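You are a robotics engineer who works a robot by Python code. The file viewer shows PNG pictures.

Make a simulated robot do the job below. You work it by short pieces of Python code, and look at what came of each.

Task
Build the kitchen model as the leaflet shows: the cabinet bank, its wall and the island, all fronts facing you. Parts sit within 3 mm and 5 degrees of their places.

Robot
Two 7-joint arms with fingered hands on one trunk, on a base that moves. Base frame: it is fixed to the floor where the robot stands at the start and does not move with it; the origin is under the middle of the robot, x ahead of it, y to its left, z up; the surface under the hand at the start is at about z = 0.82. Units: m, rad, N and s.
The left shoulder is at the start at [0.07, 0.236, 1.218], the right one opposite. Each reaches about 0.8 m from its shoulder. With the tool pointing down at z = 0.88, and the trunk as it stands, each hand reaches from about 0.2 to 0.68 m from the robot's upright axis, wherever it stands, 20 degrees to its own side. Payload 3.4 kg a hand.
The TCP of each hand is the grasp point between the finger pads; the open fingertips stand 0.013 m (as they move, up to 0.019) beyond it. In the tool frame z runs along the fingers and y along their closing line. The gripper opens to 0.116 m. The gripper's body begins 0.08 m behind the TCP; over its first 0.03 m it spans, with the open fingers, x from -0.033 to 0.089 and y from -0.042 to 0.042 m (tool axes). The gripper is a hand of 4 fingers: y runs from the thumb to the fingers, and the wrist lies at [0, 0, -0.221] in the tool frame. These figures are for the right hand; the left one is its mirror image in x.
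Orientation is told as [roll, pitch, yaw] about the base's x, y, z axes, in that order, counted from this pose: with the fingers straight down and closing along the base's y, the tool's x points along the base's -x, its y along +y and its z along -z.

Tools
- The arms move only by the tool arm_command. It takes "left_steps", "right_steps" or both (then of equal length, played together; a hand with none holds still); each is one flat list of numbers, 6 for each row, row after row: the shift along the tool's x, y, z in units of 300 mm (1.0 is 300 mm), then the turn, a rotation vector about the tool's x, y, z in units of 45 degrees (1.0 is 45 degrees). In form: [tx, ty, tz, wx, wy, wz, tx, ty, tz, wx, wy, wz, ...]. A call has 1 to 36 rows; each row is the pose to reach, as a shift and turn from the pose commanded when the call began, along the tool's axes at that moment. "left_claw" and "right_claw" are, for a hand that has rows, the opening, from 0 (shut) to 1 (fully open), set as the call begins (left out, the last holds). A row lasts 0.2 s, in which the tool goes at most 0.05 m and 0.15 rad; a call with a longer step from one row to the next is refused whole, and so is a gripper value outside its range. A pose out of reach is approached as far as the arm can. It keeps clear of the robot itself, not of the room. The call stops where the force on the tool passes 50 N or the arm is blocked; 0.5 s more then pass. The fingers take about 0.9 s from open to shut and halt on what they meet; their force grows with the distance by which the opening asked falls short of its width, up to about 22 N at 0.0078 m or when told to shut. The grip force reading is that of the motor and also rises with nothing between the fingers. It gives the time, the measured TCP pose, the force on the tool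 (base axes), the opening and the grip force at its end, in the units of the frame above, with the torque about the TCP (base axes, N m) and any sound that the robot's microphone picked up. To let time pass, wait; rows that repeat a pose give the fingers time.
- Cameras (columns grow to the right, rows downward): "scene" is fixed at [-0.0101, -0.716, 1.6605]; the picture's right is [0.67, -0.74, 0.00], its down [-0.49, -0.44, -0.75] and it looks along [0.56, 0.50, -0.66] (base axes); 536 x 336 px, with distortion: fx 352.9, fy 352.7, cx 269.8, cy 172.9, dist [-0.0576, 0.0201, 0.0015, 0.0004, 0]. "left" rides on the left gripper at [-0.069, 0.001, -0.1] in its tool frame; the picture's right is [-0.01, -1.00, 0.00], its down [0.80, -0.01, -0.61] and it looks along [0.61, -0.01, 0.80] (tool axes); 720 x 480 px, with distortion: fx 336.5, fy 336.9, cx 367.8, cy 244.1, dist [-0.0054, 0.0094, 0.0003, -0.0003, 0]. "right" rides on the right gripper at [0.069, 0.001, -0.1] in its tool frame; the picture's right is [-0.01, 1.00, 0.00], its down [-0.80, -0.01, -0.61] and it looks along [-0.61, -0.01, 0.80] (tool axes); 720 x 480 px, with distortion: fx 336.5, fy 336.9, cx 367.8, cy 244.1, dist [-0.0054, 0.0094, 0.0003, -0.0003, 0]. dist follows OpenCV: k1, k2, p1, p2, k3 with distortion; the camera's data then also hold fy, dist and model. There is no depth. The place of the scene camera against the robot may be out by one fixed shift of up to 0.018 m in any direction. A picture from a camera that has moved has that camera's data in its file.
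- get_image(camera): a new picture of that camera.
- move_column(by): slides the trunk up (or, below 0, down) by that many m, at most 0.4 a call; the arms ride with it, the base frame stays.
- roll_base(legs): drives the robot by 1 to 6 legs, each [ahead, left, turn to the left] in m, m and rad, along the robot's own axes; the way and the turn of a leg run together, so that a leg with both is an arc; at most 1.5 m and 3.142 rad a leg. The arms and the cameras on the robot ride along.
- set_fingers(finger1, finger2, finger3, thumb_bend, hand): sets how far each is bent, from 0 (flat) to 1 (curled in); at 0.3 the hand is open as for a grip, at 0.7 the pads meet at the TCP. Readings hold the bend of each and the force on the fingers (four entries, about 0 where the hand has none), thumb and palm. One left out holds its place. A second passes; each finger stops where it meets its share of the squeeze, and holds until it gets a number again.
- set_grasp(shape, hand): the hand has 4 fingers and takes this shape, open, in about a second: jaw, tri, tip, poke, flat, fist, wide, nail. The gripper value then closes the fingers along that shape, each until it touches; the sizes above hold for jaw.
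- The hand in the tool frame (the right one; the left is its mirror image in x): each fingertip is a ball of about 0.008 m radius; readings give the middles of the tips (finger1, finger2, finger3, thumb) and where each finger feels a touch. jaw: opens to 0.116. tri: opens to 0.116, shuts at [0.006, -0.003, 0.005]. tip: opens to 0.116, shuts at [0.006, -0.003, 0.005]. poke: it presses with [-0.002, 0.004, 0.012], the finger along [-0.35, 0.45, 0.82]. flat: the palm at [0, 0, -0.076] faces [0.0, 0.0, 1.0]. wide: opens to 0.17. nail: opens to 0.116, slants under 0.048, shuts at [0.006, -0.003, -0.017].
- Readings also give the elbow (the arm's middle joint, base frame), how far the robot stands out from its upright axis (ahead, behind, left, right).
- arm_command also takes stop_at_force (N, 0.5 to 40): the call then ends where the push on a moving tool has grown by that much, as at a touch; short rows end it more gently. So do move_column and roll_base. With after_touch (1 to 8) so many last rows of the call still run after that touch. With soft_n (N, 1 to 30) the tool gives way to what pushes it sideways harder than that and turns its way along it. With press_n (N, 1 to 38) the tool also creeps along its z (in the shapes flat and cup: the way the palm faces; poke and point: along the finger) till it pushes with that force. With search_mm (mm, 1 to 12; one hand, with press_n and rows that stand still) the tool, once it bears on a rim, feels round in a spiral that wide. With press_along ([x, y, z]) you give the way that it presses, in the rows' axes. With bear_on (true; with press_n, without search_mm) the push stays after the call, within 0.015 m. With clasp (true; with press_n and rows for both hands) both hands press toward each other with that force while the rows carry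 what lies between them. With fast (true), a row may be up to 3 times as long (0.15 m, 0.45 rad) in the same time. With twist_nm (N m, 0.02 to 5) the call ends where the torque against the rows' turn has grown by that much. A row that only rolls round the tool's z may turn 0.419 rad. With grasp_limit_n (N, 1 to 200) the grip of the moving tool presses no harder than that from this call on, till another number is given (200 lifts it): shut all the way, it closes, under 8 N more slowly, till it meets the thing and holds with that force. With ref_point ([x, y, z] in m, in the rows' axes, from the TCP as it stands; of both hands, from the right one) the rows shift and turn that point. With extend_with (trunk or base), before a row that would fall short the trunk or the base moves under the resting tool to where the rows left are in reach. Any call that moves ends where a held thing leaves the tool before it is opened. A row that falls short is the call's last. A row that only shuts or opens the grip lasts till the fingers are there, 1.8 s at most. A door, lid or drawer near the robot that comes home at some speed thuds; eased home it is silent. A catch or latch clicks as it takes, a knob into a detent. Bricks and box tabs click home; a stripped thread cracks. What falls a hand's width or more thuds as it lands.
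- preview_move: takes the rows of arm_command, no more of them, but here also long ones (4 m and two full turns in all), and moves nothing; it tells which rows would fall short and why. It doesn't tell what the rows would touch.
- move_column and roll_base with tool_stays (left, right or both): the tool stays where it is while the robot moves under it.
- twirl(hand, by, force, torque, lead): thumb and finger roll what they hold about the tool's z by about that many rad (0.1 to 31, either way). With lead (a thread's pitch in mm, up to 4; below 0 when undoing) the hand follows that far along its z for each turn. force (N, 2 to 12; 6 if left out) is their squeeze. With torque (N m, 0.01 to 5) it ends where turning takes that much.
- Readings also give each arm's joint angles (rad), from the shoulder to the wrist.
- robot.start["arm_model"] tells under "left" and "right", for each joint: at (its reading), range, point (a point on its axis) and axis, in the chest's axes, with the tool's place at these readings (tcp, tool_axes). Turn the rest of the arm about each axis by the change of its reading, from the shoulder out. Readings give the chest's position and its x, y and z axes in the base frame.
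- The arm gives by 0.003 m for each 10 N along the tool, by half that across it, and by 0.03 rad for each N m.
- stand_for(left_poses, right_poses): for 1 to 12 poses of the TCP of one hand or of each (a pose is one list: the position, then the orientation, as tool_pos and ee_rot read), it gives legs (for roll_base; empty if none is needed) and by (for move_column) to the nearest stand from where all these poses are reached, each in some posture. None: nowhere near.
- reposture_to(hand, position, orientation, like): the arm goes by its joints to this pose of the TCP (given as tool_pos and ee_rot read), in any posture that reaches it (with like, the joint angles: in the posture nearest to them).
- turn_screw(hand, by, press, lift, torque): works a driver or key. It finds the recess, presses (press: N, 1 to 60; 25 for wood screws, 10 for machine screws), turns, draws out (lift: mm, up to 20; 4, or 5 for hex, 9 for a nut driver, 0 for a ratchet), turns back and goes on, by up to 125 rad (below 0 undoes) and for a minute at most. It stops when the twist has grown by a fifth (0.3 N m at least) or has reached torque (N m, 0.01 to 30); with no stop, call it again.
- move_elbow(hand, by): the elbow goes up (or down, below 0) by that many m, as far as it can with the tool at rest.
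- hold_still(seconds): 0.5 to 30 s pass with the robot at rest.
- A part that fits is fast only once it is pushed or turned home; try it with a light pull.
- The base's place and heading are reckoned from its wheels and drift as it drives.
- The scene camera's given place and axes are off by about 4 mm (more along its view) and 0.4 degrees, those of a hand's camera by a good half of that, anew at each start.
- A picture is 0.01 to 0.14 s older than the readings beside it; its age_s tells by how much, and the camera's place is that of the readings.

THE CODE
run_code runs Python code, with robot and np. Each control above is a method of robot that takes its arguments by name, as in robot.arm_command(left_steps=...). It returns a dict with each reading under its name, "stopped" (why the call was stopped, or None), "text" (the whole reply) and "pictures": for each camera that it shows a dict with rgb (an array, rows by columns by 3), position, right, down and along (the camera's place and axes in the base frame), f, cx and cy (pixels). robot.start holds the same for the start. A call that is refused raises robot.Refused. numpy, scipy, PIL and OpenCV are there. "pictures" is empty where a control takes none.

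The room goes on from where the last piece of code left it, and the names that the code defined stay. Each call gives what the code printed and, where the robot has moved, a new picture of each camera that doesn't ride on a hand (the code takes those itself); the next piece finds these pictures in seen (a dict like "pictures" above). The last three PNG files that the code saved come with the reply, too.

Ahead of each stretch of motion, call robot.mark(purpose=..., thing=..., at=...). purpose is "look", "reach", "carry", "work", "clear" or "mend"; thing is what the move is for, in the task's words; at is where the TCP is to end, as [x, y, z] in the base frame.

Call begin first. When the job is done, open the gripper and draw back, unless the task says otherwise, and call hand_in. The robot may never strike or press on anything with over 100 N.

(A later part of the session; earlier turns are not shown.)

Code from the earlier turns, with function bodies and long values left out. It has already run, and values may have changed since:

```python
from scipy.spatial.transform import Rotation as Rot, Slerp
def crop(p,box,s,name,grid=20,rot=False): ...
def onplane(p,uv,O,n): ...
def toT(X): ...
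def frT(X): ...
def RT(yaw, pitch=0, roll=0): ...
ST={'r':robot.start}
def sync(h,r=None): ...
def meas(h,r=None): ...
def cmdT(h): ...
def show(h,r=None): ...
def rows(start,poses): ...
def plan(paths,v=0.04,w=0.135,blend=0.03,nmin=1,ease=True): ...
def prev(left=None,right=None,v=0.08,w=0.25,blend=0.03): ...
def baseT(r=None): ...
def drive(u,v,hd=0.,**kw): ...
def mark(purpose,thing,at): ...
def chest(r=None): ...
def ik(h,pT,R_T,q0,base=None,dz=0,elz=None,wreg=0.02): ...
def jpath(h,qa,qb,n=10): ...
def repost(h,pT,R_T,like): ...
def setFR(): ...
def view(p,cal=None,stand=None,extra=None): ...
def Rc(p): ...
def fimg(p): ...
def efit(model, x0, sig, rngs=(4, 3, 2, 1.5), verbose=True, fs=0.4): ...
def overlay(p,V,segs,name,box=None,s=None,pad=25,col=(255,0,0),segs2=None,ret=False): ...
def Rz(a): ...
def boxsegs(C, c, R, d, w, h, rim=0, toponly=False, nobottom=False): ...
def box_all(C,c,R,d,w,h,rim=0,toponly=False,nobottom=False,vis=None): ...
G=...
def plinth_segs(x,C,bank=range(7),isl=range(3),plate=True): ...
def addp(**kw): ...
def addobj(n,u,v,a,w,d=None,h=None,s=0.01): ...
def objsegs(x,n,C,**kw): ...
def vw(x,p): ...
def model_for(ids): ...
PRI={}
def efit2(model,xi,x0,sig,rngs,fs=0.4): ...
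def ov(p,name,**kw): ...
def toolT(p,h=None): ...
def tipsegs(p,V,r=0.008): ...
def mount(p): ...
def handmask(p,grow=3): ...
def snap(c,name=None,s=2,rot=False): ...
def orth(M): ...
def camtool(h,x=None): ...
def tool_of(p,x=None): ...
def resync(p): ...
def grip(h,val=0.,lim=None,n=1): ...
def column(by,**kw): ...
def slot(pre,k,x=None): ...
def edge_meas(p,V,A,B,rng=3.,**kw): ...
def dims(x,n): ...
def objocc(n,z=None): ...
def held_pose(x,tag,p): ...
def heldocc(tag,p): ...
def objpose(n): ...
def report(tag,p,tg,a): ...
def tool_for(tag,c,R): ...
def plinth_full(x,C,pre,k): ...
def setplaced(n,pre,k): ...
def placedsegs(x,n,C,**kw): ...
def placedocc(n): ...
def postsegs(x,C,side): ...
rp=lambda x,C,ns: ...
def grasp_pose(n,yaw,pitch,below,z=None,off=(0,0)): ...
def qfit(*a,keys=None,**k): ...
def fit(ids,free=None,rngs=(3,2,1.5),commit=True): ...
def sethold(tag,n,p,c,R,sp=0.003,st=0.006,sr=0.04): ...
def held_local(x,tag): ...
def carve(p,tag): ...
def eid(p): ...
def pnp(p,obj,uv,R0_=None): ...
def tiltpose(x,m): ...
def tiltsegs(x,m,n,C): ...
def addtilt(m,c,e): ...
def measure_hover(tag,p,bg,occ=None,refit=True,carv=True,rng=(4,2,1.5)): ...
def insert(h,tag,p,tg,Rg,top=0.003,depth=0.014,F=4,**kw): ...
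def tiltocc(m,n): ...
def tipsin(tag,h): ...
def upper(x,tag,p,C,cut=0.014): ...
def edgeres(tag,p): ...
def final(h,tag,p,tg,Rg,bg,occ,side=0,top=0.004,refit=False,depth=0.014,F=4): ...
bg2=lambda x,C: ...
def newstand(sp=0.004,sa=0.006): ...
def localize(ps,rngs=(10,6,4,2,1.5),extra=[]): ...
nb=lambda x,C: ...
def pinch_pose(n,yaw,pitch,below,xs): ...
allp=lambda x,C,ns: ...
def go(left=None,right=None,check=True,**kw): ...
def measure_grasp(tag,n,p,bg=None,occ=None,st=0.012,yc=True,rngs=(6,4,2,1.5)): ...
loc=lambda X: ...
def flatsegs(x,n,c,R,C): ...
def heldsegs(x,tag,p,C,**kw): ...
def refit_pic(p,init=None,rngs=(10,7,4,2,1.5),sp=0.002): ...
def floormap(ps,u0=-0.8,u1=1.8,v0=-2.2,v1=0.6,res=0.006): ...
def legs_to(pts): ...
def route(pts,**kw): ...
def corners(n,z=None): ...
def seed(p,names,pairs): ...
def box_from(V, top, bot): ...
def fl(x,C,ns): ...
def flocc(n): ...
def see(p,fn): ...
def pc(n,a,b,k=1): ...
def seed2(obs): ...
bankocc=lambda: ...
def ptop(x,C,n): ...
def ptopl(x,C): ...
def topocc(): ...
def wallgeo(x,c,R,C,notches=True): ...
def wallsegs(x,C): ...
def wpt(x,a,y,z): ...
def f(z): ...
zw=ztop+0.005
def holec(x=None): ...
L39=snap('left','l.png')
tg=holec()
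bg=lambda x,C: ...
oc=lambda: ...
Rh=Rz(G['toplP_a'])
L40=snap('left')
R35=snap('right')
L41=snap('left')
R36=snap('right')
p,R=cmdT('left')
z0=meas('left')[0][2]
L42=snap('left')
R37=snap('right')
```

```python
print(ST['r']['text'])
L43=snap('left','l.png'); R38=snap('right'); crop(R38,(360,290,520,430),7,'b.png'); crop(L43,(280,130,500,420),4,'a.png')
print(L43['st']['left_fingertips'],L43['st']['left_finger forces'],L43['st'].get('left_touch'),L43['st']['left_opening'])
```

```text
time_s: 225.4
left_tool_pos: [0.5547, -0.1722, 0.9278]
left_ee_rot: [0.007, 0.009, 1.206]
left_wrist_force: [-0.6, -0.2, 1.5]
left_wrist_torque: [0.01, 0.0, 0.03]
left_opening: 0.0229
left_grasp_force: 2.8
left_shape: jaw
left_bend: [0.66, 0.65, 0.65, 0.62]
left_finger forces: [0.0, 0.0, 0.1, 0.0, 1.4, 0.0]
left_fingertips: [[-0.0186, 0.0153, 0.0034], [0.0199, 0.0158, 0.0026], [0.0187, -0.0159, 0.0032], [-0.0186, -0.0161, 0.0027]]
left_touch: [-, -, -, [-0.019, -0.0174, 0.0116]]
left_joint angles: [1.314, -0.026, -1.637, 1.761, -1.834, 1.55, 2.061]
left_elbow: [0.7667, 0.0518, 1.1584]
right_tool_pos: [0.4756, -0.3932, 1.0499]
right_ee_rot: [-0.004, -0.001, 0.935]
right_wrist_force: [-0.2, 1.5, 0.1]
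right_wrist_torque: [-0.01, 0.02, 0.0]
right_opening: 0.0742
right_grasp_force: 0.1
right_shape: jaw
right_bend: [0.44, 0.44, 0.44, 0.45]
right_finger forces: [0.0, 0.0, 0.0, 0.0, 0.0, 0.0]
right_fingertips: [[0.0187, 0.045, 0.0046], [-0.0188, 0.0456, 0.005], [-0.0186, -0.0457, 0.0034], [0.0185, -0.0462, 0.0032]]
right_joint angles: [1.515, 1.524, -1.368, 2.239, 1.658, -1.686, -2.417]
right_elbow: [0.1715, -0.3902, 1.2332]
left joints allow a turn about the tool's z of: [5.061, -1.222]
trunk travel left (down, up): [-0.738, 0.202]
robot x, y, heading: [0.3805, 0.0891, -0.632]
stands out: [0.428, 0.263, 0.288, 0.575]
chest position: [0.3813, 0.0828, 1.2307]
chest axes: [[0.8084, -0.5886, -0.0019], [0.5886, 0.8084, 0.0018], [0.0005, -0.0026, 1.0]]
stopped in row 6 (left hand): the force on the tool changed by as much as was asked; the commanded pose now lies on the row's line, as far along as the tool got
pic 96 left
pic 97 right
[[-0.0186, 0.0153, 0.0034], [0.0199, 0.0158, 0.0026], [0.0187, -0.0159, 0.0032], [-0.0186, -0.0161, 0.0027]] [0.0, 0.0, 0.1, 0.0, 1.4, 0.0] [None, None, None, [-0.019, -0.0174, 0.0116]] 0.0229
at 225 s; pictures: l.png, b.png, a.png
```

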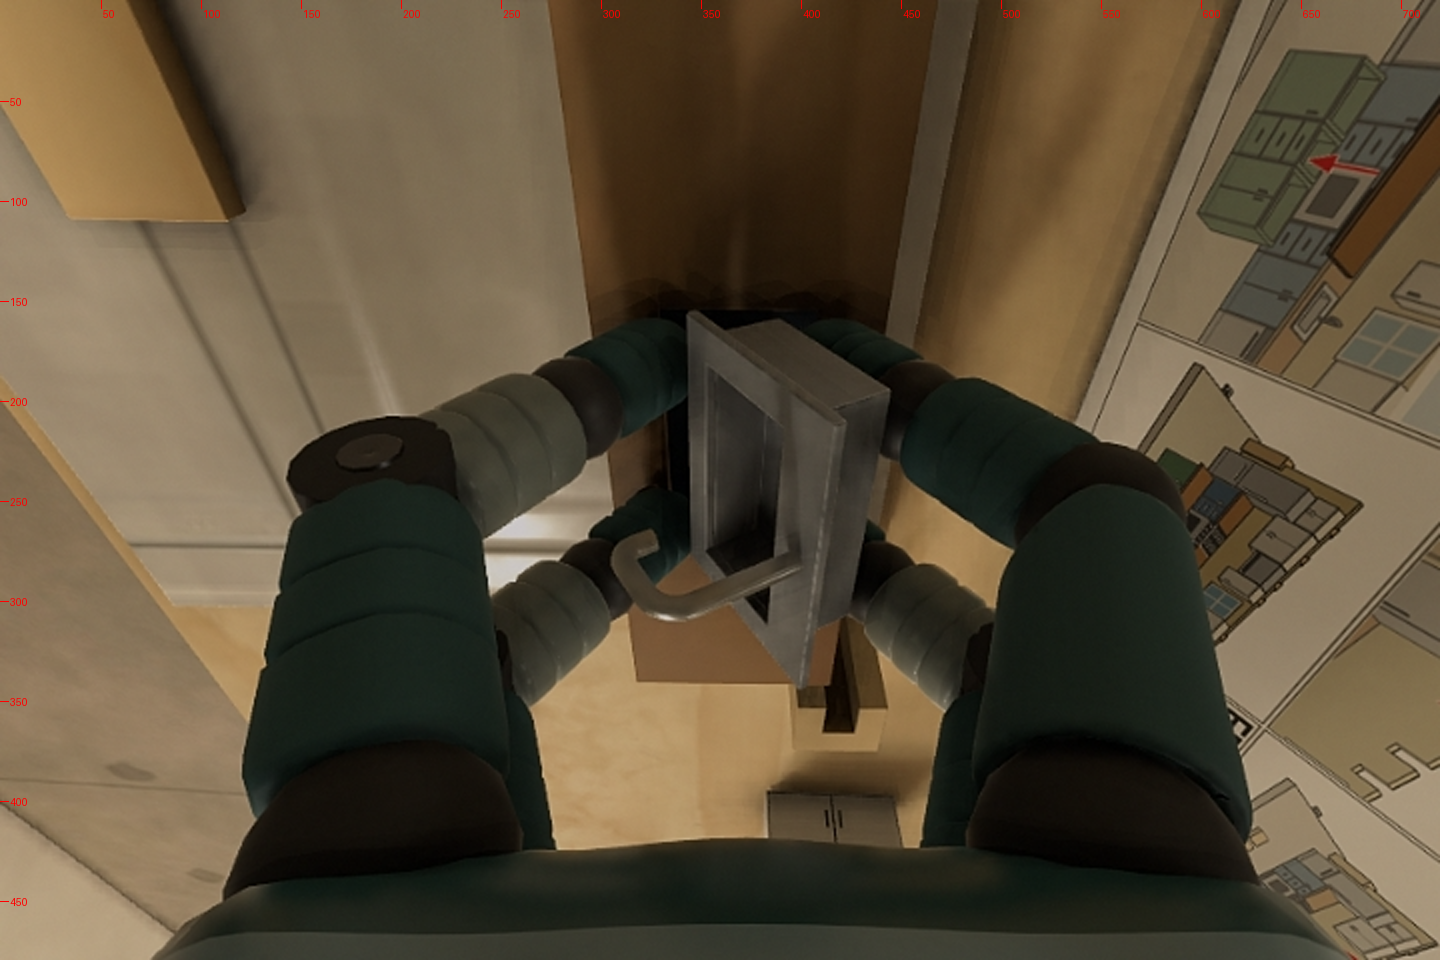

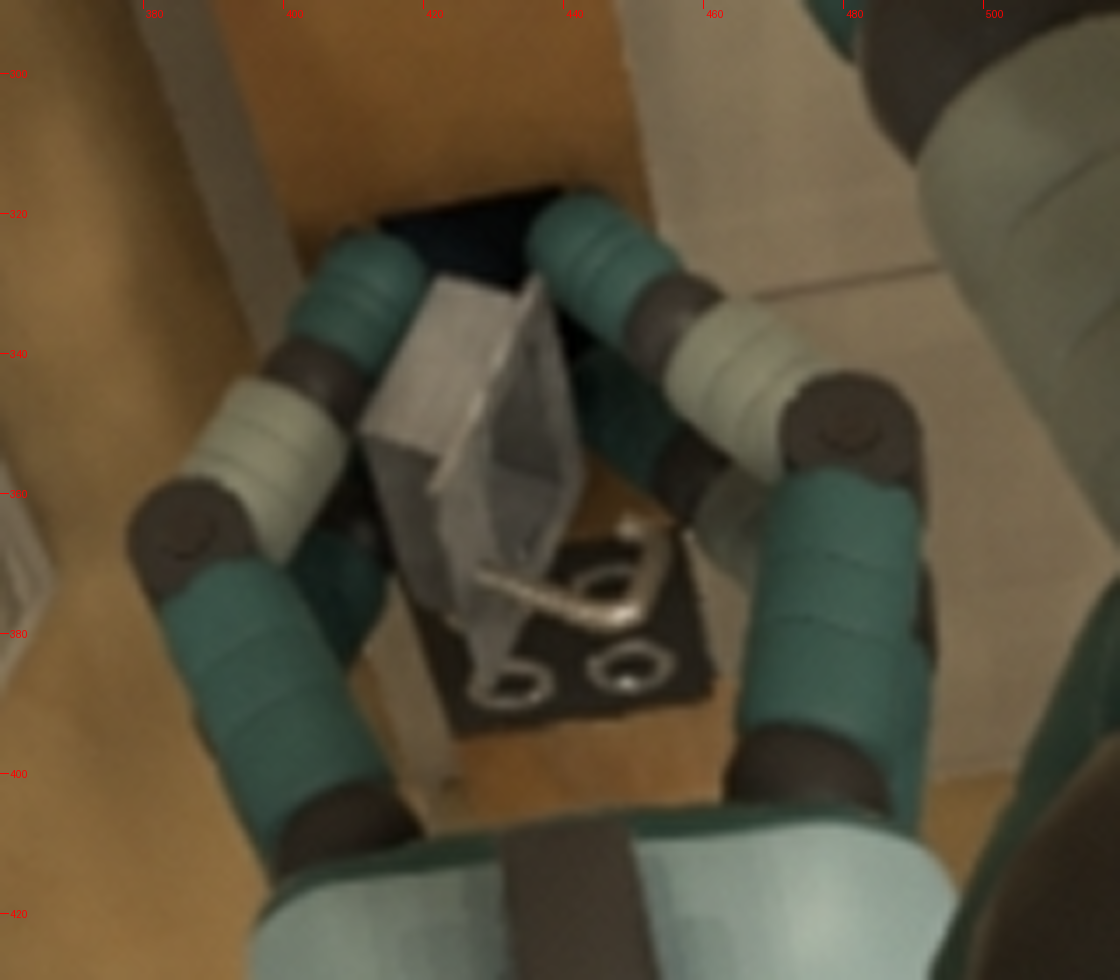

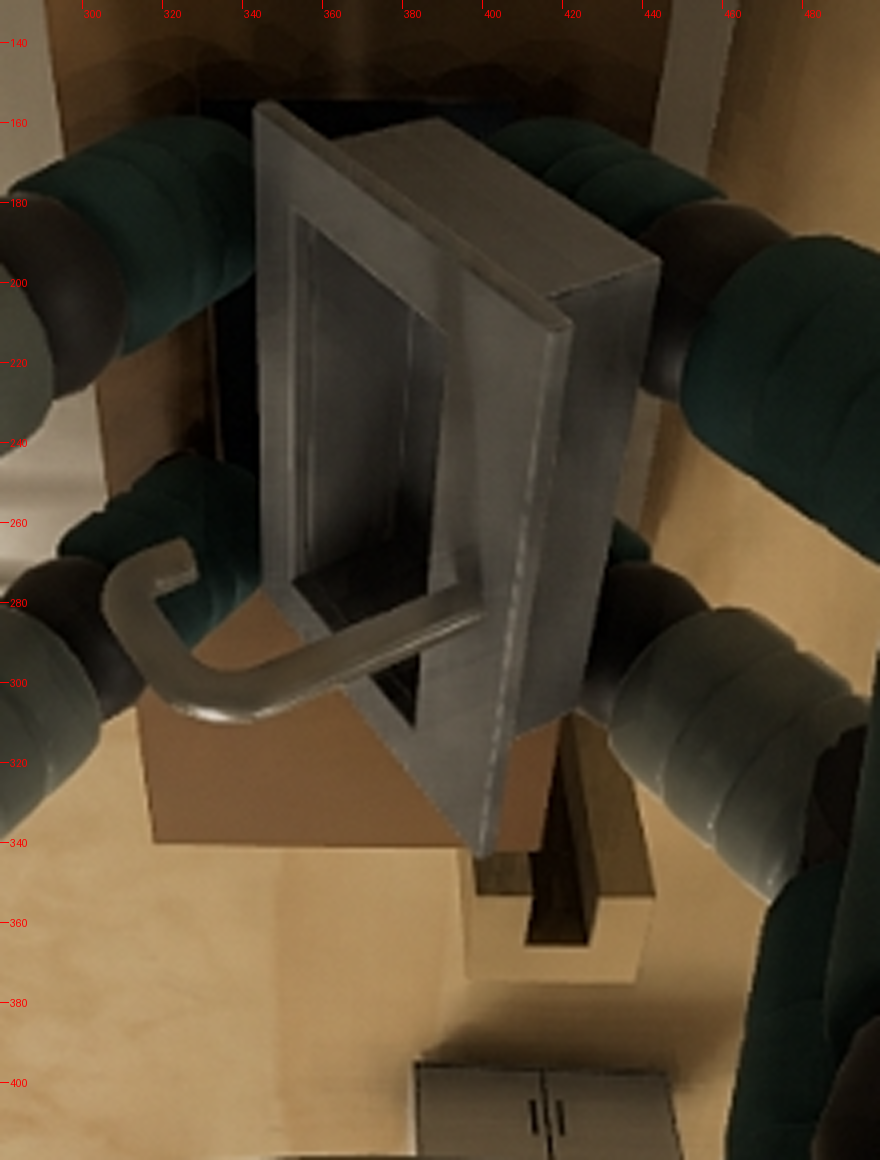

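```python
for i in range(6): addp(**{eid(L43)+str(i):(G[eid(L42)+str(i)],0.001)})
obj=np.array([(-19,25.9,15.5),(19,25.9,15.5),(-19,-25.9,15.5),(19,-25.9,15.5),(-15.8,23,0),(11.8,23,0),(11.8,-23,0),(-12.65,19.65,15.5),(8.65,19.65,15.5),(-12.65,-19.65,15.5),(8.65,-19.65,15.5)])/1000
uv=[(343,156.5),(417.5,212),(344.5,276.5),(399,343),(389,159),(444.5,195),(424,306.5),(352.3,181),(391,213),(352.5,274.5),(383,311.5)]
see(L43,lambda x,C:ptopl(x,C)+postsegs(x,C,'r')+plinth_segs(x,C,[],range(3))+rp(x,C,['wc1'])); L43['occ']=lambda:[]
L43['mask'][150:345,300:446]=True
qfit([L43['id']],free=[eid(L43)],rngs=(4,2,1.5))
c,R=pnp(L43,obj,uv); H0=holec(); H0[0]-=0.002
print('rot',np.degrees(Rot.from_matrix(R).as_euler('xyz')).round(1))
for o in [(-19,0,15.5),(-19,0,14),(19,0,15.5),(-15.8,0,0),(11.8,0,0),(-15.8,0,14),(14,0,15.5),(14,0,37),(-2,0,37),(-1,0,10)]:
    print(o,((c+R@np.array(o)/1000-H0)*1000).round(1))
t,Rt=tool_of(L43); print('tool',((t-H0)*1000).round(1))
for f in L43['st']['left_fingertips']: print(((t+Rt@np.array(f)-H0)*1000).round(1))
V=vw(G,L43)
# tap points on the sink's mid plane
print(((onplane(V,np.array([(397,281),(336,305),(310,278),(325,268)],float),c,R[:,1])-c)@R*1000).round(1))
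```

```text
n 179 med px 0.15
res [[0.0, -0.7], [0.1, -0.2], [0.5, -0.1], [0.2, 1.1], [-0.4, -0.1], [-0.5, -0.5], [-1.0, 0.0], [0.6, 0.8], [0.3, 0.6], [0.2, -0.2], [0.1, -0.6]]
rot [ -1.3 -58.2   0.1]
(-19, 0, 15.5) [-8.6  4.1 13.9]
(-19, 0, 14) [-7.3  4.1 13.1]
(19, 0, 15.5) [11.5  4.2 46.2]
(-15.8, 0, 0) [6.3 3.8 8.4]
(11.8, 0, 0) [20.9  3.9 31.9]
(-15.8, 0, 14) [-5.6  4.1 15.8]
(14, 0, 15.5) [ 8.8  4.2 41.9]
(14, 0, 37) [-9.4  4.6 53.2]
(-2, 0, 37) [-17.9   4.6  39.6]
(-1, 0, 10) [ 5.6  4.  26.3]
tool [ 0.8  0.9 11.6]
[-14.5  19.4   8.2]
[-14.9 -19.1   9.3]
[ 16.8 -17.8   8.5]
[16.9 19.5  8.7]
[[15.  -0.  16.1]
 [14.4 -0.  36. ]
 [ 1.2 -0.  37.7]
 [-0.6 -0.  32. ]]
at 225 s; pictures: none, as the robot has not moved
```

```python
t0,R0m=tool_of(L43); tips0=np.array([t0+R0m@np.array(f) for f in L43['st']['left_fingertips']])
T1=tips0[:2].mean(0); lT1=R0m.T@(T1-t0); print(T1,lT1)
def tiltpose_(T1p,ang,roll=0):
    R=Rot.from_euler('xy',[roll,-ang],degrees=True).as_matrix()@RT(90)
    return np.array(T1p)-R@lT1,R
T1n=np.array([G['toplP_u']-0.023,-0.012,zw+0.008+0.003])
resync(L43)
path=[(t0+[0,0,0.004],R0m),tiltpose_(T1n+[0.004,0.02,0.001],5,1),tiltpose_(T1n,20,2)]
r=prev(left=path,v=0.01,w=0.05,blend=0.003)
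q0=np.array(ST['r']['left_joint angles']); print(ik('left',*path[-1],q0))
```

```text
[0.5636 0.0455 0.9245] [0.0007 0.0155 0.003 ]
tool by camera [0.5792 0.0462 0.9273] [ 0.41  0.5  90.12]
11 rows: every row is in reach
left fingertips at the last pose, as now bent (base frame): [[0.519, -0.2, 0.927], [0.505, -0.235, 0.926], [0.533, -0.246, 0.937], [0.546, -0.21, 0.938]]
(array([ 1.181, -0.381, -1.641,  1.51 , -2.215,  1.842,  2.117]), 0.0, 0.0, array([0.639, 0.248, 1.137]))
at 225 s; pictures: scene
```

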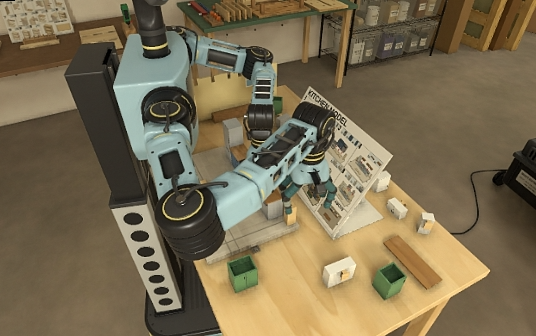

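```python
mark('mend','sink',path[-1][0])
r=robot.set_fingers(hand='left',finger2=0.65); ST['r']=r; print(r['left_bend'],r['left_fingertips'],r['left_finger forces'],r['left_opening'])
def sinkpose(p,name=None,uv=None):
    pass
L44=snap('left'); print(np.abs(L44['rgb'][150:345,300:446].astype(int)-L43['rgb'][150:345,300:446]).mean())
f=np.array(r['left_fingertips'])
if abs(f[:2,1].mean()-f[2:,1].mean()-0.0315)<0.003:
    go(left=path,v=0.007,w=0.04,blend=0.003,hold=1)
    r=ST['r']; print(r['left_bend'],r['left_fingertips'],r['left_finger forces'])
L45=snap('left'); crop(L45,(240,110,540,420),3,'a.png'); R39=snap('right'); crop(R39,(360,250,560,430),6,'b.png')
```

```text
[0.66, 0.66, 0.65, 0.62] [[-0.0186, 0.0153, 0.0034], [0.019, 0.0139, 0.0048], [0.0187, -0.0159, 0.0032], [-0.0189, -0.0169, 0.0028]] [0.0, 2.4, 0.1, 0.0, 0.3, 0.0] 0.0176
pic 98 left
6.253963236155017
STOPPED stopped in row 3 (left hand): the held thing left the tool; the commanded pose is now the measured one
NOTE ["left joints allow a turn about the tool's z of: [5.061, -1.222]", 'stopped in row 3 (left hand): the held thing left the tool; the commanded pose is now the measured one']
left T [0.5799 0.0451 0.9294] rpy [ 0.3  0.3 90. ] F [ 0.6 -0.2 -0.3] Tq [-0.04  0.03  0.06] open 0.0176 gf 0.0 q [1.318, -0.03, -1.634, 1.759, -1.831, 1.555, 2.061] stop stopped in row 3 (left hand): the held thing left the tool; the commanded pose is now the measured one
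[0.66, 0.65, 0.65, 0.62] [[-0.0186, 0.0153, 0.0034], [0.0185, 0.0156, 0.005], [0.0187, -0.0159, 0.0032], [-0.0196, -0.0178, 0.0027]] [0.0, 0.1, 0.0, 0.1, 0.1, 0.0]
pic 99 left
pic 100 right
at 228 s; pictures: scene, a.png, b.png
```

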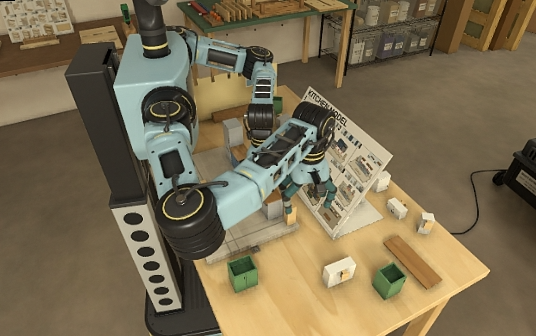

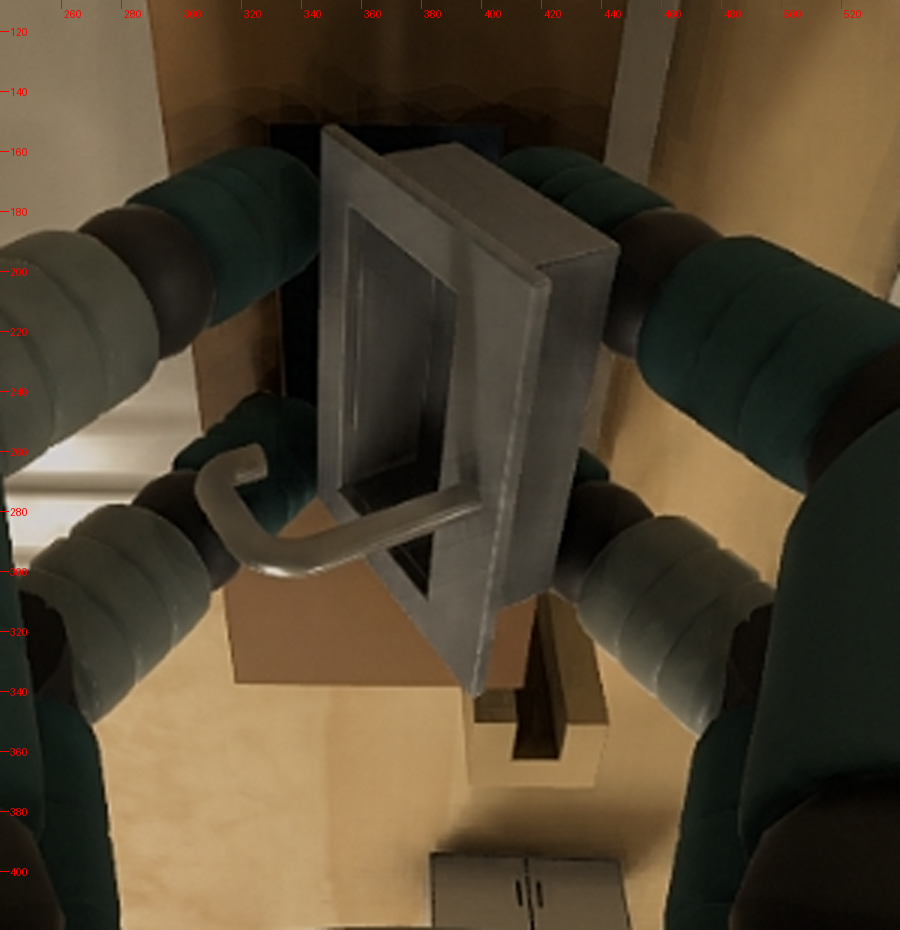

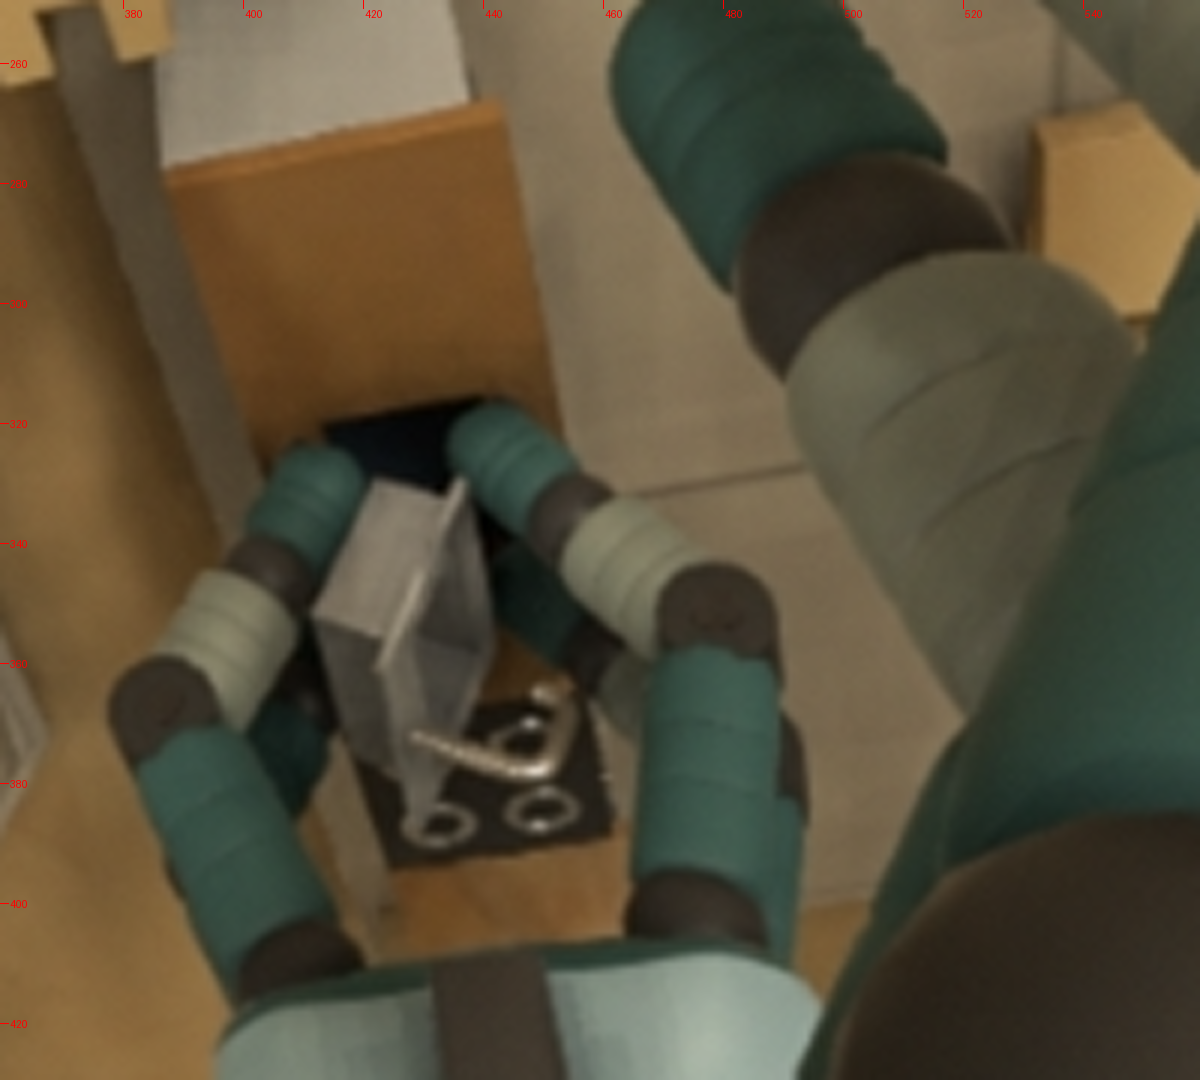

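```python
def sinkgeo(c,R,C):
    P_=lambda a,b,z:c+R@np.array([a,b,z])/1000; l=R.T@(C-c)*1000; S=[]
    def rect(x0,x1,y,z): return [(P_(x0,-y,z),P_(x0,y,z)),(P_(x1,-y,z),P_(x1,y,z)),(P_(x0,y,z),P_(x1,y,z)),(P_(x0,-y,z),P_(x1,-y,z))]
    r=rect(-19,19,25.9,15.5); lo=rect(-19,19,25.9,14)
    S+=[lo[0] if l[0]<-25 else r[0], lo[1] if l[0]>25 else r[1], lo[2] if l[1]>30 else r[2], lo[3] if l[1]<-30 else r[3]]
    S+=rect(-12.65,8.65,19.65,15.5)
    b=rect(-15.8,11.8,23,0)
    if l[1]>35: S+=[b[2],(P_(-15.8,23,0),P_(-15.8,23,8))]
    if l[0]>45: S+=[b[1],(P_(11.8,23,0),P_(11.8,23,8))]
    return S
def fitsink(p,tag='h13',rngs=(8,5,3,2,1.5),name='a.png',box=(260,110,500,380)):
    see(p,lambda x,C:sinkgeo(*held_pose(x,tag,p),C)); p['occ']=lambda:[]
    p['mask'][:]=False
    for i in range(3): PRI[f'{tag}_r{i}']=G[f'{tag}_r{i}']
    qfit([p['id']],free=[tag+'_'],rngs=rngs)
    l,Rl=held_local(G,tag); M=RT(90); Rs=M@Rl
    print('sink in upright-hand frame: rot',np.degrees(Rot.from_matrix(Rs).as_euler('xyz')).round(1))
    for n,o in (('F',(-19,0,15)),('B',(-15.8,0,0)),('C',(11.8,0,0)),('COM',(-0.5,0,11))): print(n,((M@l+Rs@np.array(o)/1000)*1000).round(1),end=' ')
    print('\ntips',[(M@np.array(f)*1000).round(1).tolist() for f in p['st']['left_fingertips']])
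    ov(p,name,box=box)
sethold('h13','sink',L43,c,R,sp=0.005,st=0.15,sr=0.15)
fitsink(L45)
```

```text
n 281 med px 0.23
sink in upright-hand frame: rot [ -4.  -60.4   1.2]
F [-8.3  4.3  1.6] B [ 6.3  3.5 -3. ] C [19.9  3.8 21. ] COM [ 4.3  4.3 15.7] 
tips [[-15.3, 18.6, -3.4], [-15.6, -18.5, -5.0], [15.9, -18.7, -3.2], [17.8, 19.6, -2.7]]
at 228 s; pictures: a.png
```

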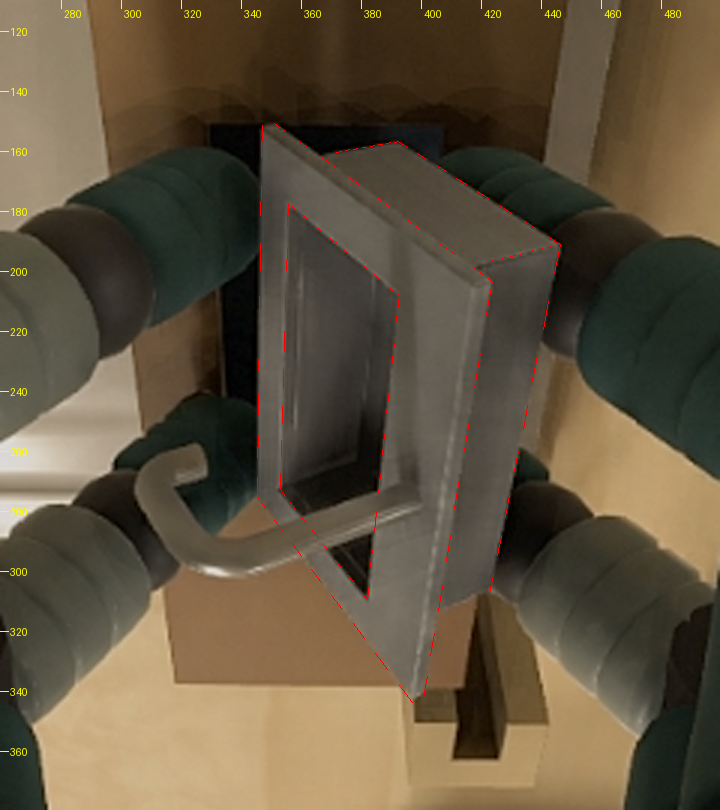

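```python
T1n=np.array([G['toplP_u']-0.023,-0.0125,zw+0.008+0.004])
t0,R0m=meas('left')
path=[(t0+[0,0,0.003],R0m),tiltpose_(T1n+[0.004,0.02,0.001],5,2),tiltpose_(T1n,20,4)]
go(left=path,v=0.007,w=0.04,blend=0.003,hold=1)
r=ST['r']; print(r['left_bend'],r['left_finger forces'])
L46=snap('left'); fitsink(L46,box=(240,110,540,420)); R40=snap('right'); crop(R40,(360,230,560,430),5,'b.png')
```

```text
NOTE ["left joints allow a turn about the tool's z of: [5.061, -0.873]"]
left T [ 0.5702 -0.0108  0.9344] rpy [-17.8  -3.3  91.3] F [ 0.1 -0.5  0.1] Tq [-0.02  0.03  0.  ] open 0.0176 gf 0.1 q [1.403, -0.403, -1.742, 1.48, -1.937, 1.681, 2.182] stop None
[0.66, 0.65, 0.65, 0.62] [0.0, 0.0, 0.0, 0.0, 0.0, 0.0]
pic 101 left
n 273 med px 0.25
sink in upright-hand frame: rot [ -3.7 -60.5   0.9]
F [-8.3  4.3  1.5] B [ 6.3  3.5 -3.1] C [19.9  3.7 20.9] COM [ 4.2  4.2 15.6] 
tips [[-15.3, 18.6, -3.4], [-15.6, -18.5, -5.0], [15.9, -18.7, -3.2], [17.8, 19.6, -2.7]]
pic 102 right
at 231 s; pictures: scene, a.png, b.png
```

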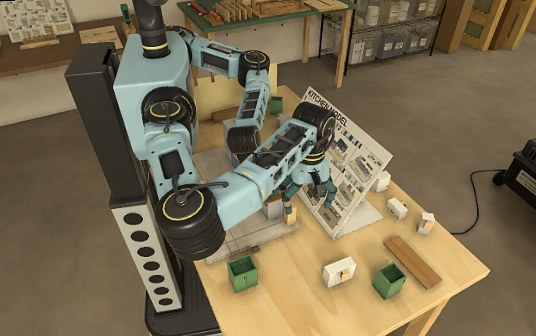

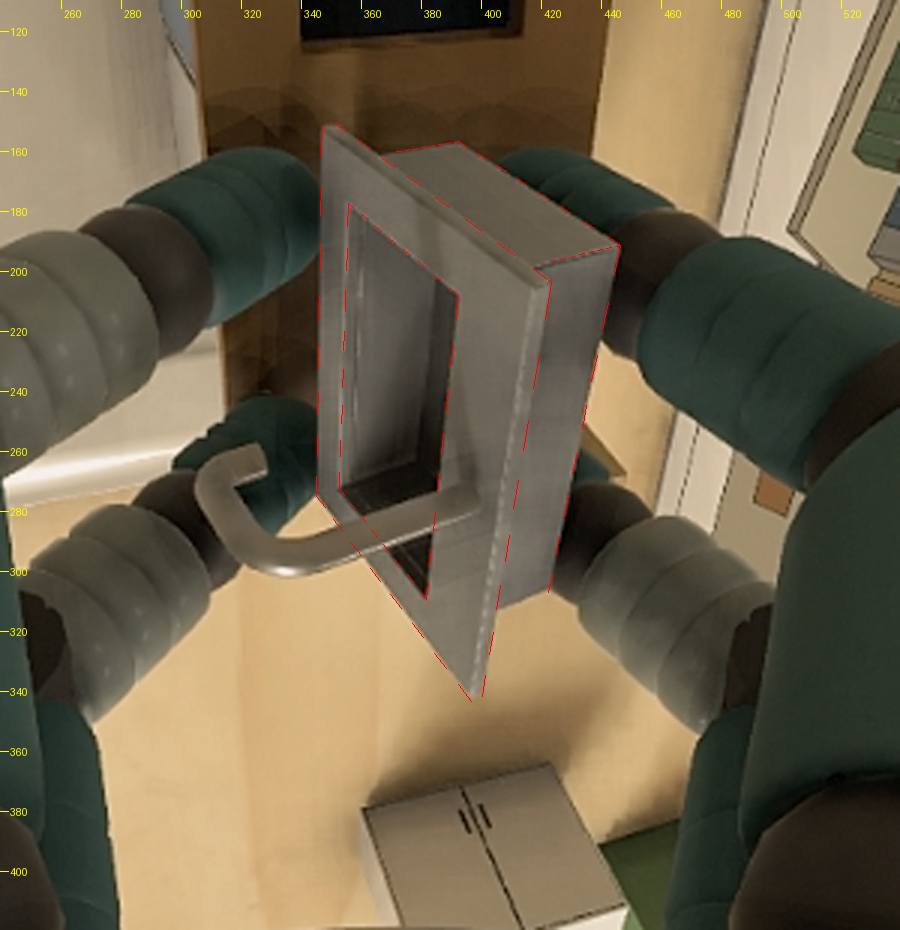

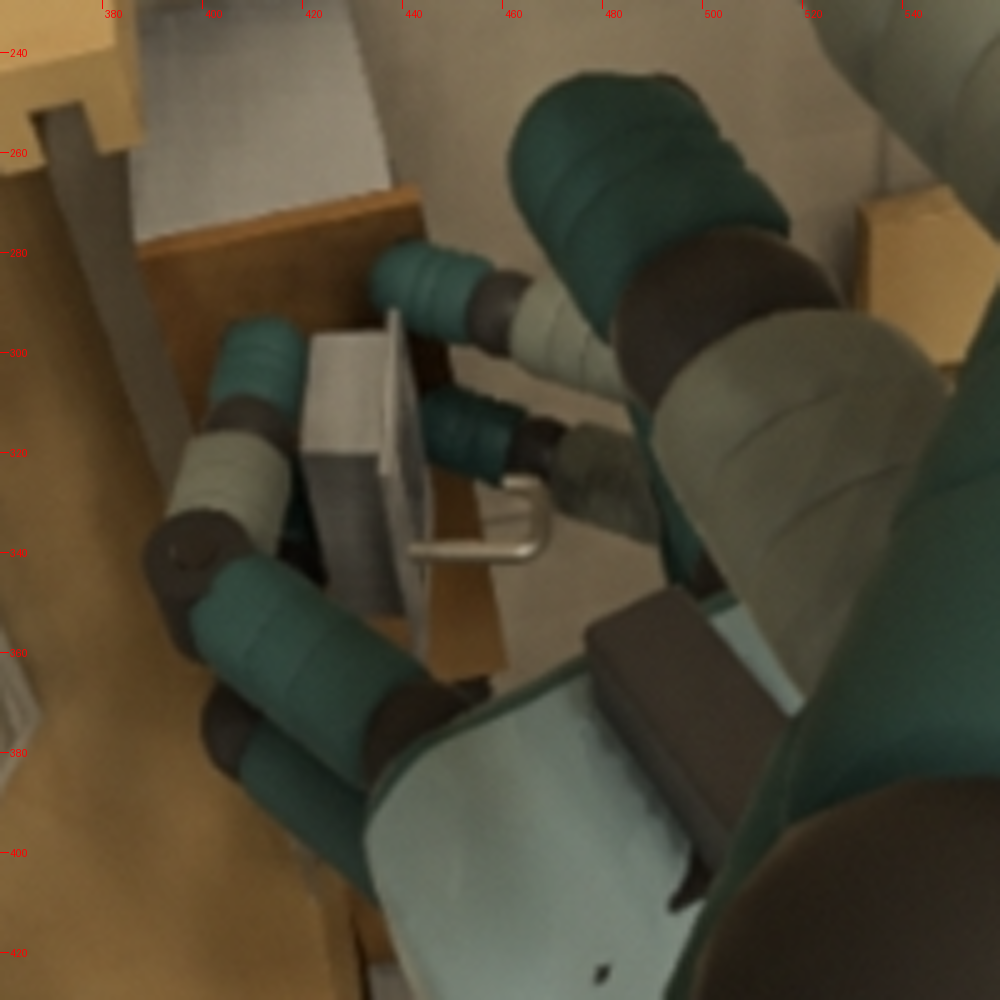

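```python
r=robot.set_fingers(hand='left',finger3=0.60,thumb_bend=0.59); ST['r']=r; print(r['left_bend'],r['left_finger forces'],r['stopped'])
L47=snap('left'); crop(L47,(240,110,540,420),3,'a.png'); R41=snap('right'); crop(R41,(360,230,560,430),5,'b.png'); print(r['left_fingertips'])
```

```text
[0.66, 0.65, 0.6, 0.59] [0.0, 0.0, 0.0, 0.1, 0.0, 0.0] None
pic 103 left
pic 104 right
[[-0.0186, 0.0153, 0.0034], [0.0185, 0.0156, 0.005], [0.0191, -0.0232, 0.0055], [-0.019, -0.024, 0.0053]]
at 232 s; pictures: scene, a.png, b.png
```

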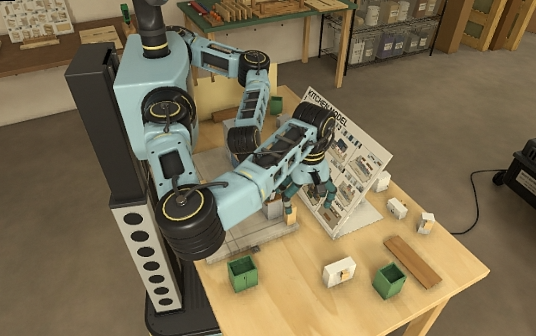

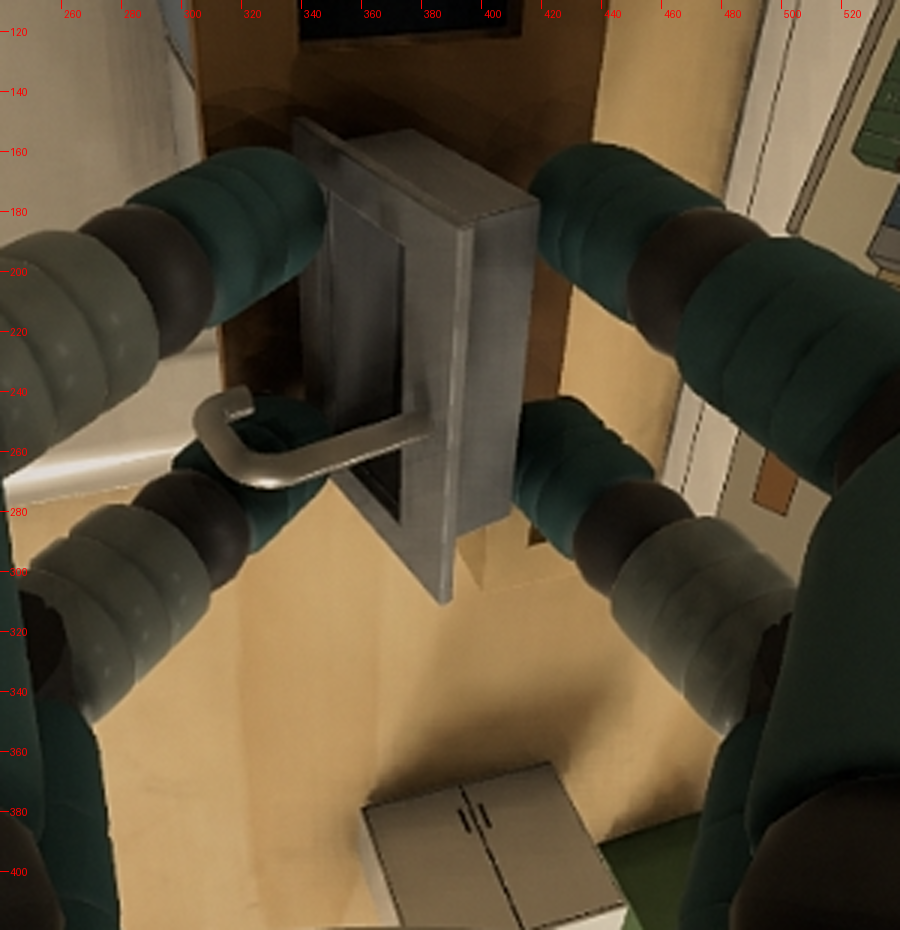

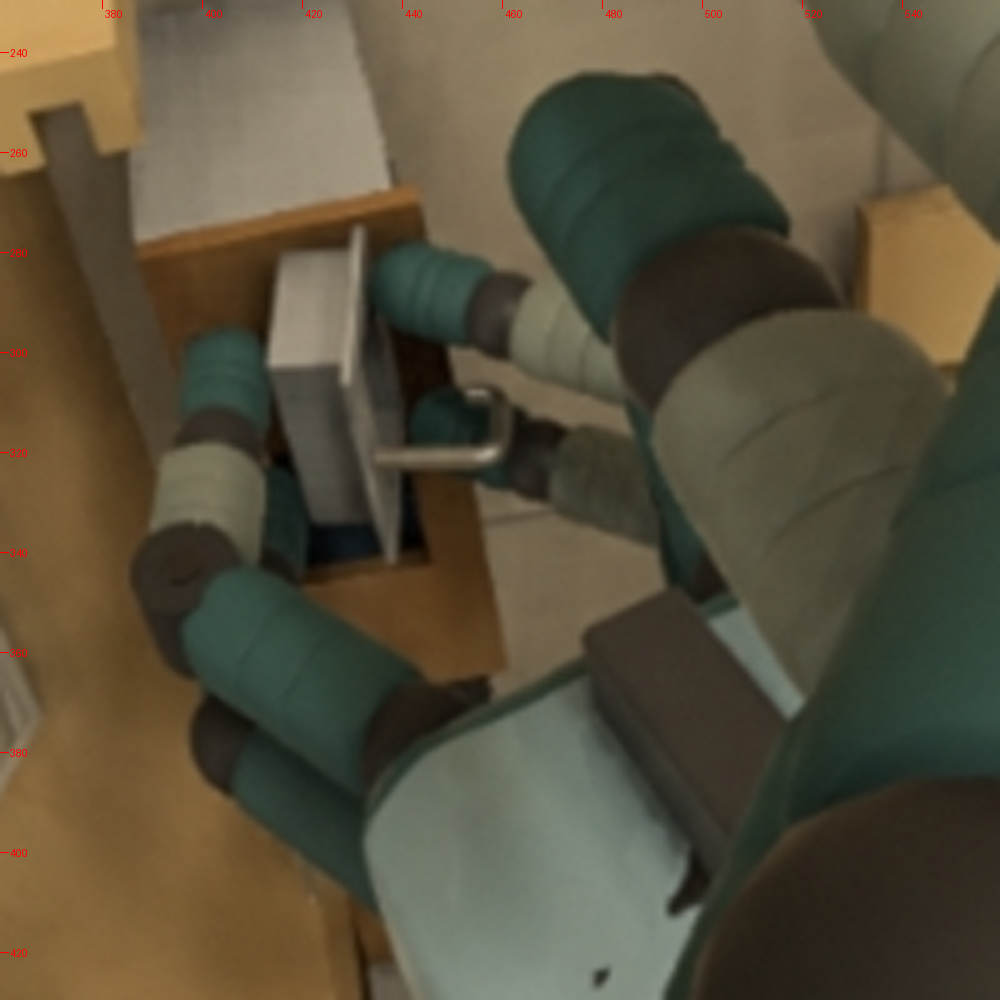

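```python
uv=[(337.7,151),(393.3,186.5),(386,310.5),(377.5,152.8),(419.3,177),(409.5,281.5),(374,191.5),(373,284)]
obj=np.array([(-19,25.9,15.5),(19,25.9,15.5),(19,-25.9,15.5),(-15.8,23,0),(11.8,23,0),(11.8,-23,0),(8.65,19.65,15.5),(8.65,-19.65,15.5)])/1000
for i in range(6): addp(**{eid(L47)+str(i):(0.,0.002 if i<3 else 0.003)})
handmask(L47); L47['mask'][146:315,334:422]=True
see(L47,lambda x,C:ptopl(x,C)+rp(x,C,['wc1'])); L47['occ']=lambda:[]
qfit([L47['id']],free=[eid(L47)],rngs=(7,4,2,1.5)); print([round(G[eid(L47)+str(i)],4) for i in range(6)])
ov(L47,'b.png',box=(240,60,540,420))
c,R=pnp(L47,obj,uv); sethold('h13','sink',L47,c,R,sp=0.003,st=0.1,sr=0.1)
def worldsink(p):
    c,R=held_pose(G,'h13',p); O=np.array([G['toplP_u'],0,zw])
    print('world rot',np.degrees(Rot.from_matrix(R).as_euler('xyz')).round(1))
    for n,o in (('F+',(-19,25.9,14)),('F-',(-19,-25.9,14)),('B+',(-15.8,23,0)),('B-',(-15.8,-23,0)),('COM',(-0.5,0,11))): print(n,((c+R@np.array(o)/1000-O)*1000).round(1),end=' ')
    t,Rt=tool_of(p); print('\ntips',[((t+Rt@np.array(f)-O)*1000).round(1).tolist() for f in p['st']['left_fingertips']])
    return c,R
fitsink(L47,rngs=(3,2,1.5),box=(290,130,460,330)); worldsink(L47)
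```

```text
n 165 med px 0.12
[np.float64(-0.0019), np.float64(-0.0), np.float64(0.0025), np.float64(-0.0027), np.float64(0.0008), np.float64(0.0001)]
res [[0.2, -1.1], [-0.6, -0.4], [0.5, 0.5], [-0.4, 0.5], [-0.2, 0.1], [-0.4, 0.3], [0.7, 0.8], [0.1, -0.8]]
n 233 med px 0.2
sink in upright-hand frame: rot [ -8.  -60.    7.1]
F [-12.   -2.4 -16.6] B [  2.6  -2.7 -21.3] C [16.3 -1.   2.6] COM [ 0.7 -1.4 -2.6] 
tips [[-15.3, 18.6, -3.4], [-15.6, -18.5, -5.0], [23.2, -19.1, -5.5], [24.0, 19.0, -5.3]]
world rot [ -1.7 -77.9   1.9]
F+ [-13.3  12.   -2.8] F- [-13.1 -39.8  -2.5] B+ [ 1.   9.2 -2.6] B- [  1.2 -36.8  -2.3] COM [ -6.4 -13.7  14.8] 
tips [[-21.8, 6.2, 10.4], [-20.8, -30.7, 6.5], [16.3, -31.1, 17.8], [16.2, 6.9, 20.6]]
at 232 s; pictures: b.png, a.png
```

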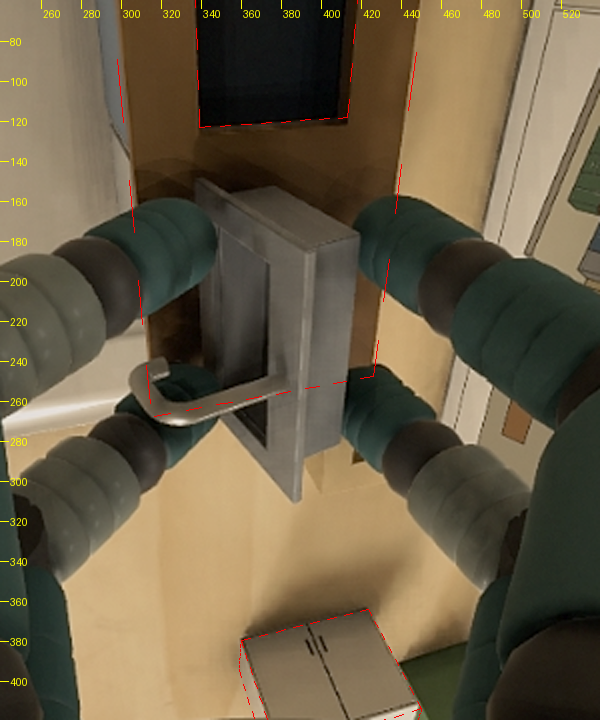

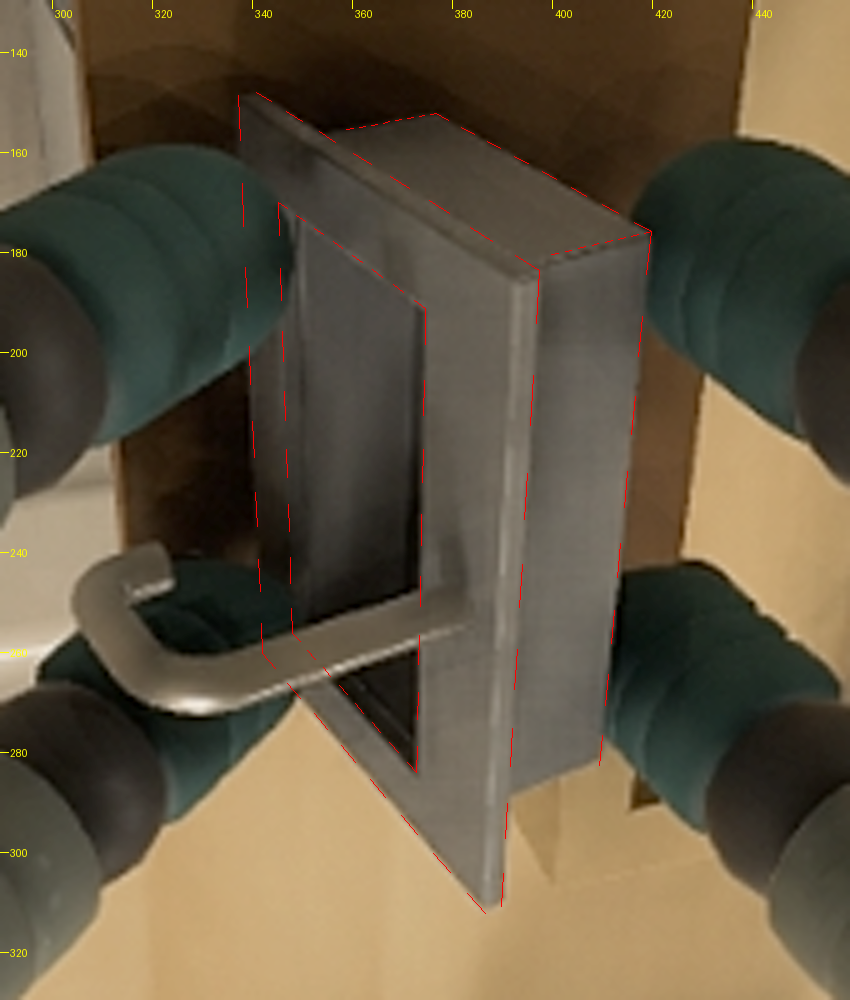

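```python
r=robot.set_fingers(hand='left',finger3=0.50,thumb_bend=0.495); ST['r']=r; print(r['left_fingertips'])
lT1=np.array(r['left_fingertips'])[:2].mean(0)
O=np.array([G['toplP_u'],0,zw])
t,Rt=meas('left'); tc,_=tool_of(L47); off=np.r_[(t-tc)[:2],0]; print('reading minus camera',off)
TP=lambda x,z,ang=0,roll=0,v=-0.0132: tiltpose_(O+off+[x/1000,v,z/1000],ang,roll)
sync('left')
go(left=[TP(-24,20,11,2),TP(-20,35,0,0),TP(-11.5,35.5)],v=0.005,w=0.05,blend=0.003,hold=1)
L48=snap('left'); crop(L48,(240,90,560,400),3,'a.png'); R42=snap('right'); crop(R42,(360,230,520,400),6,'b.png')
```

```text
[[-0.0186, 0.0153, 0.0034], [0.0185, 0.0156, 0.005], [0.0187, -0.0331, 0.0051], [-0.0182, -0.0394, 0.0044]]
reading minus camera [-0.002   0.0017  0.    ]
NOTE ["left joints allow a turn about the tool's z of: [4.887, -1.047]"]
left T [ 0.5806 -0.0117  0.9569] rpy [-0.2  0.  90.2] F [-0.2  0.6  0. ] Tq [-0.01  0.02  0.01] open 0.0392 gf 0.0 q [1.358, -0.229, -1.573, 1.496, -1.787, 1.602, 1.988] stop None
pic 105 left
pic 106 right
at 235 s; pictures: scene, a.png, b.png
```

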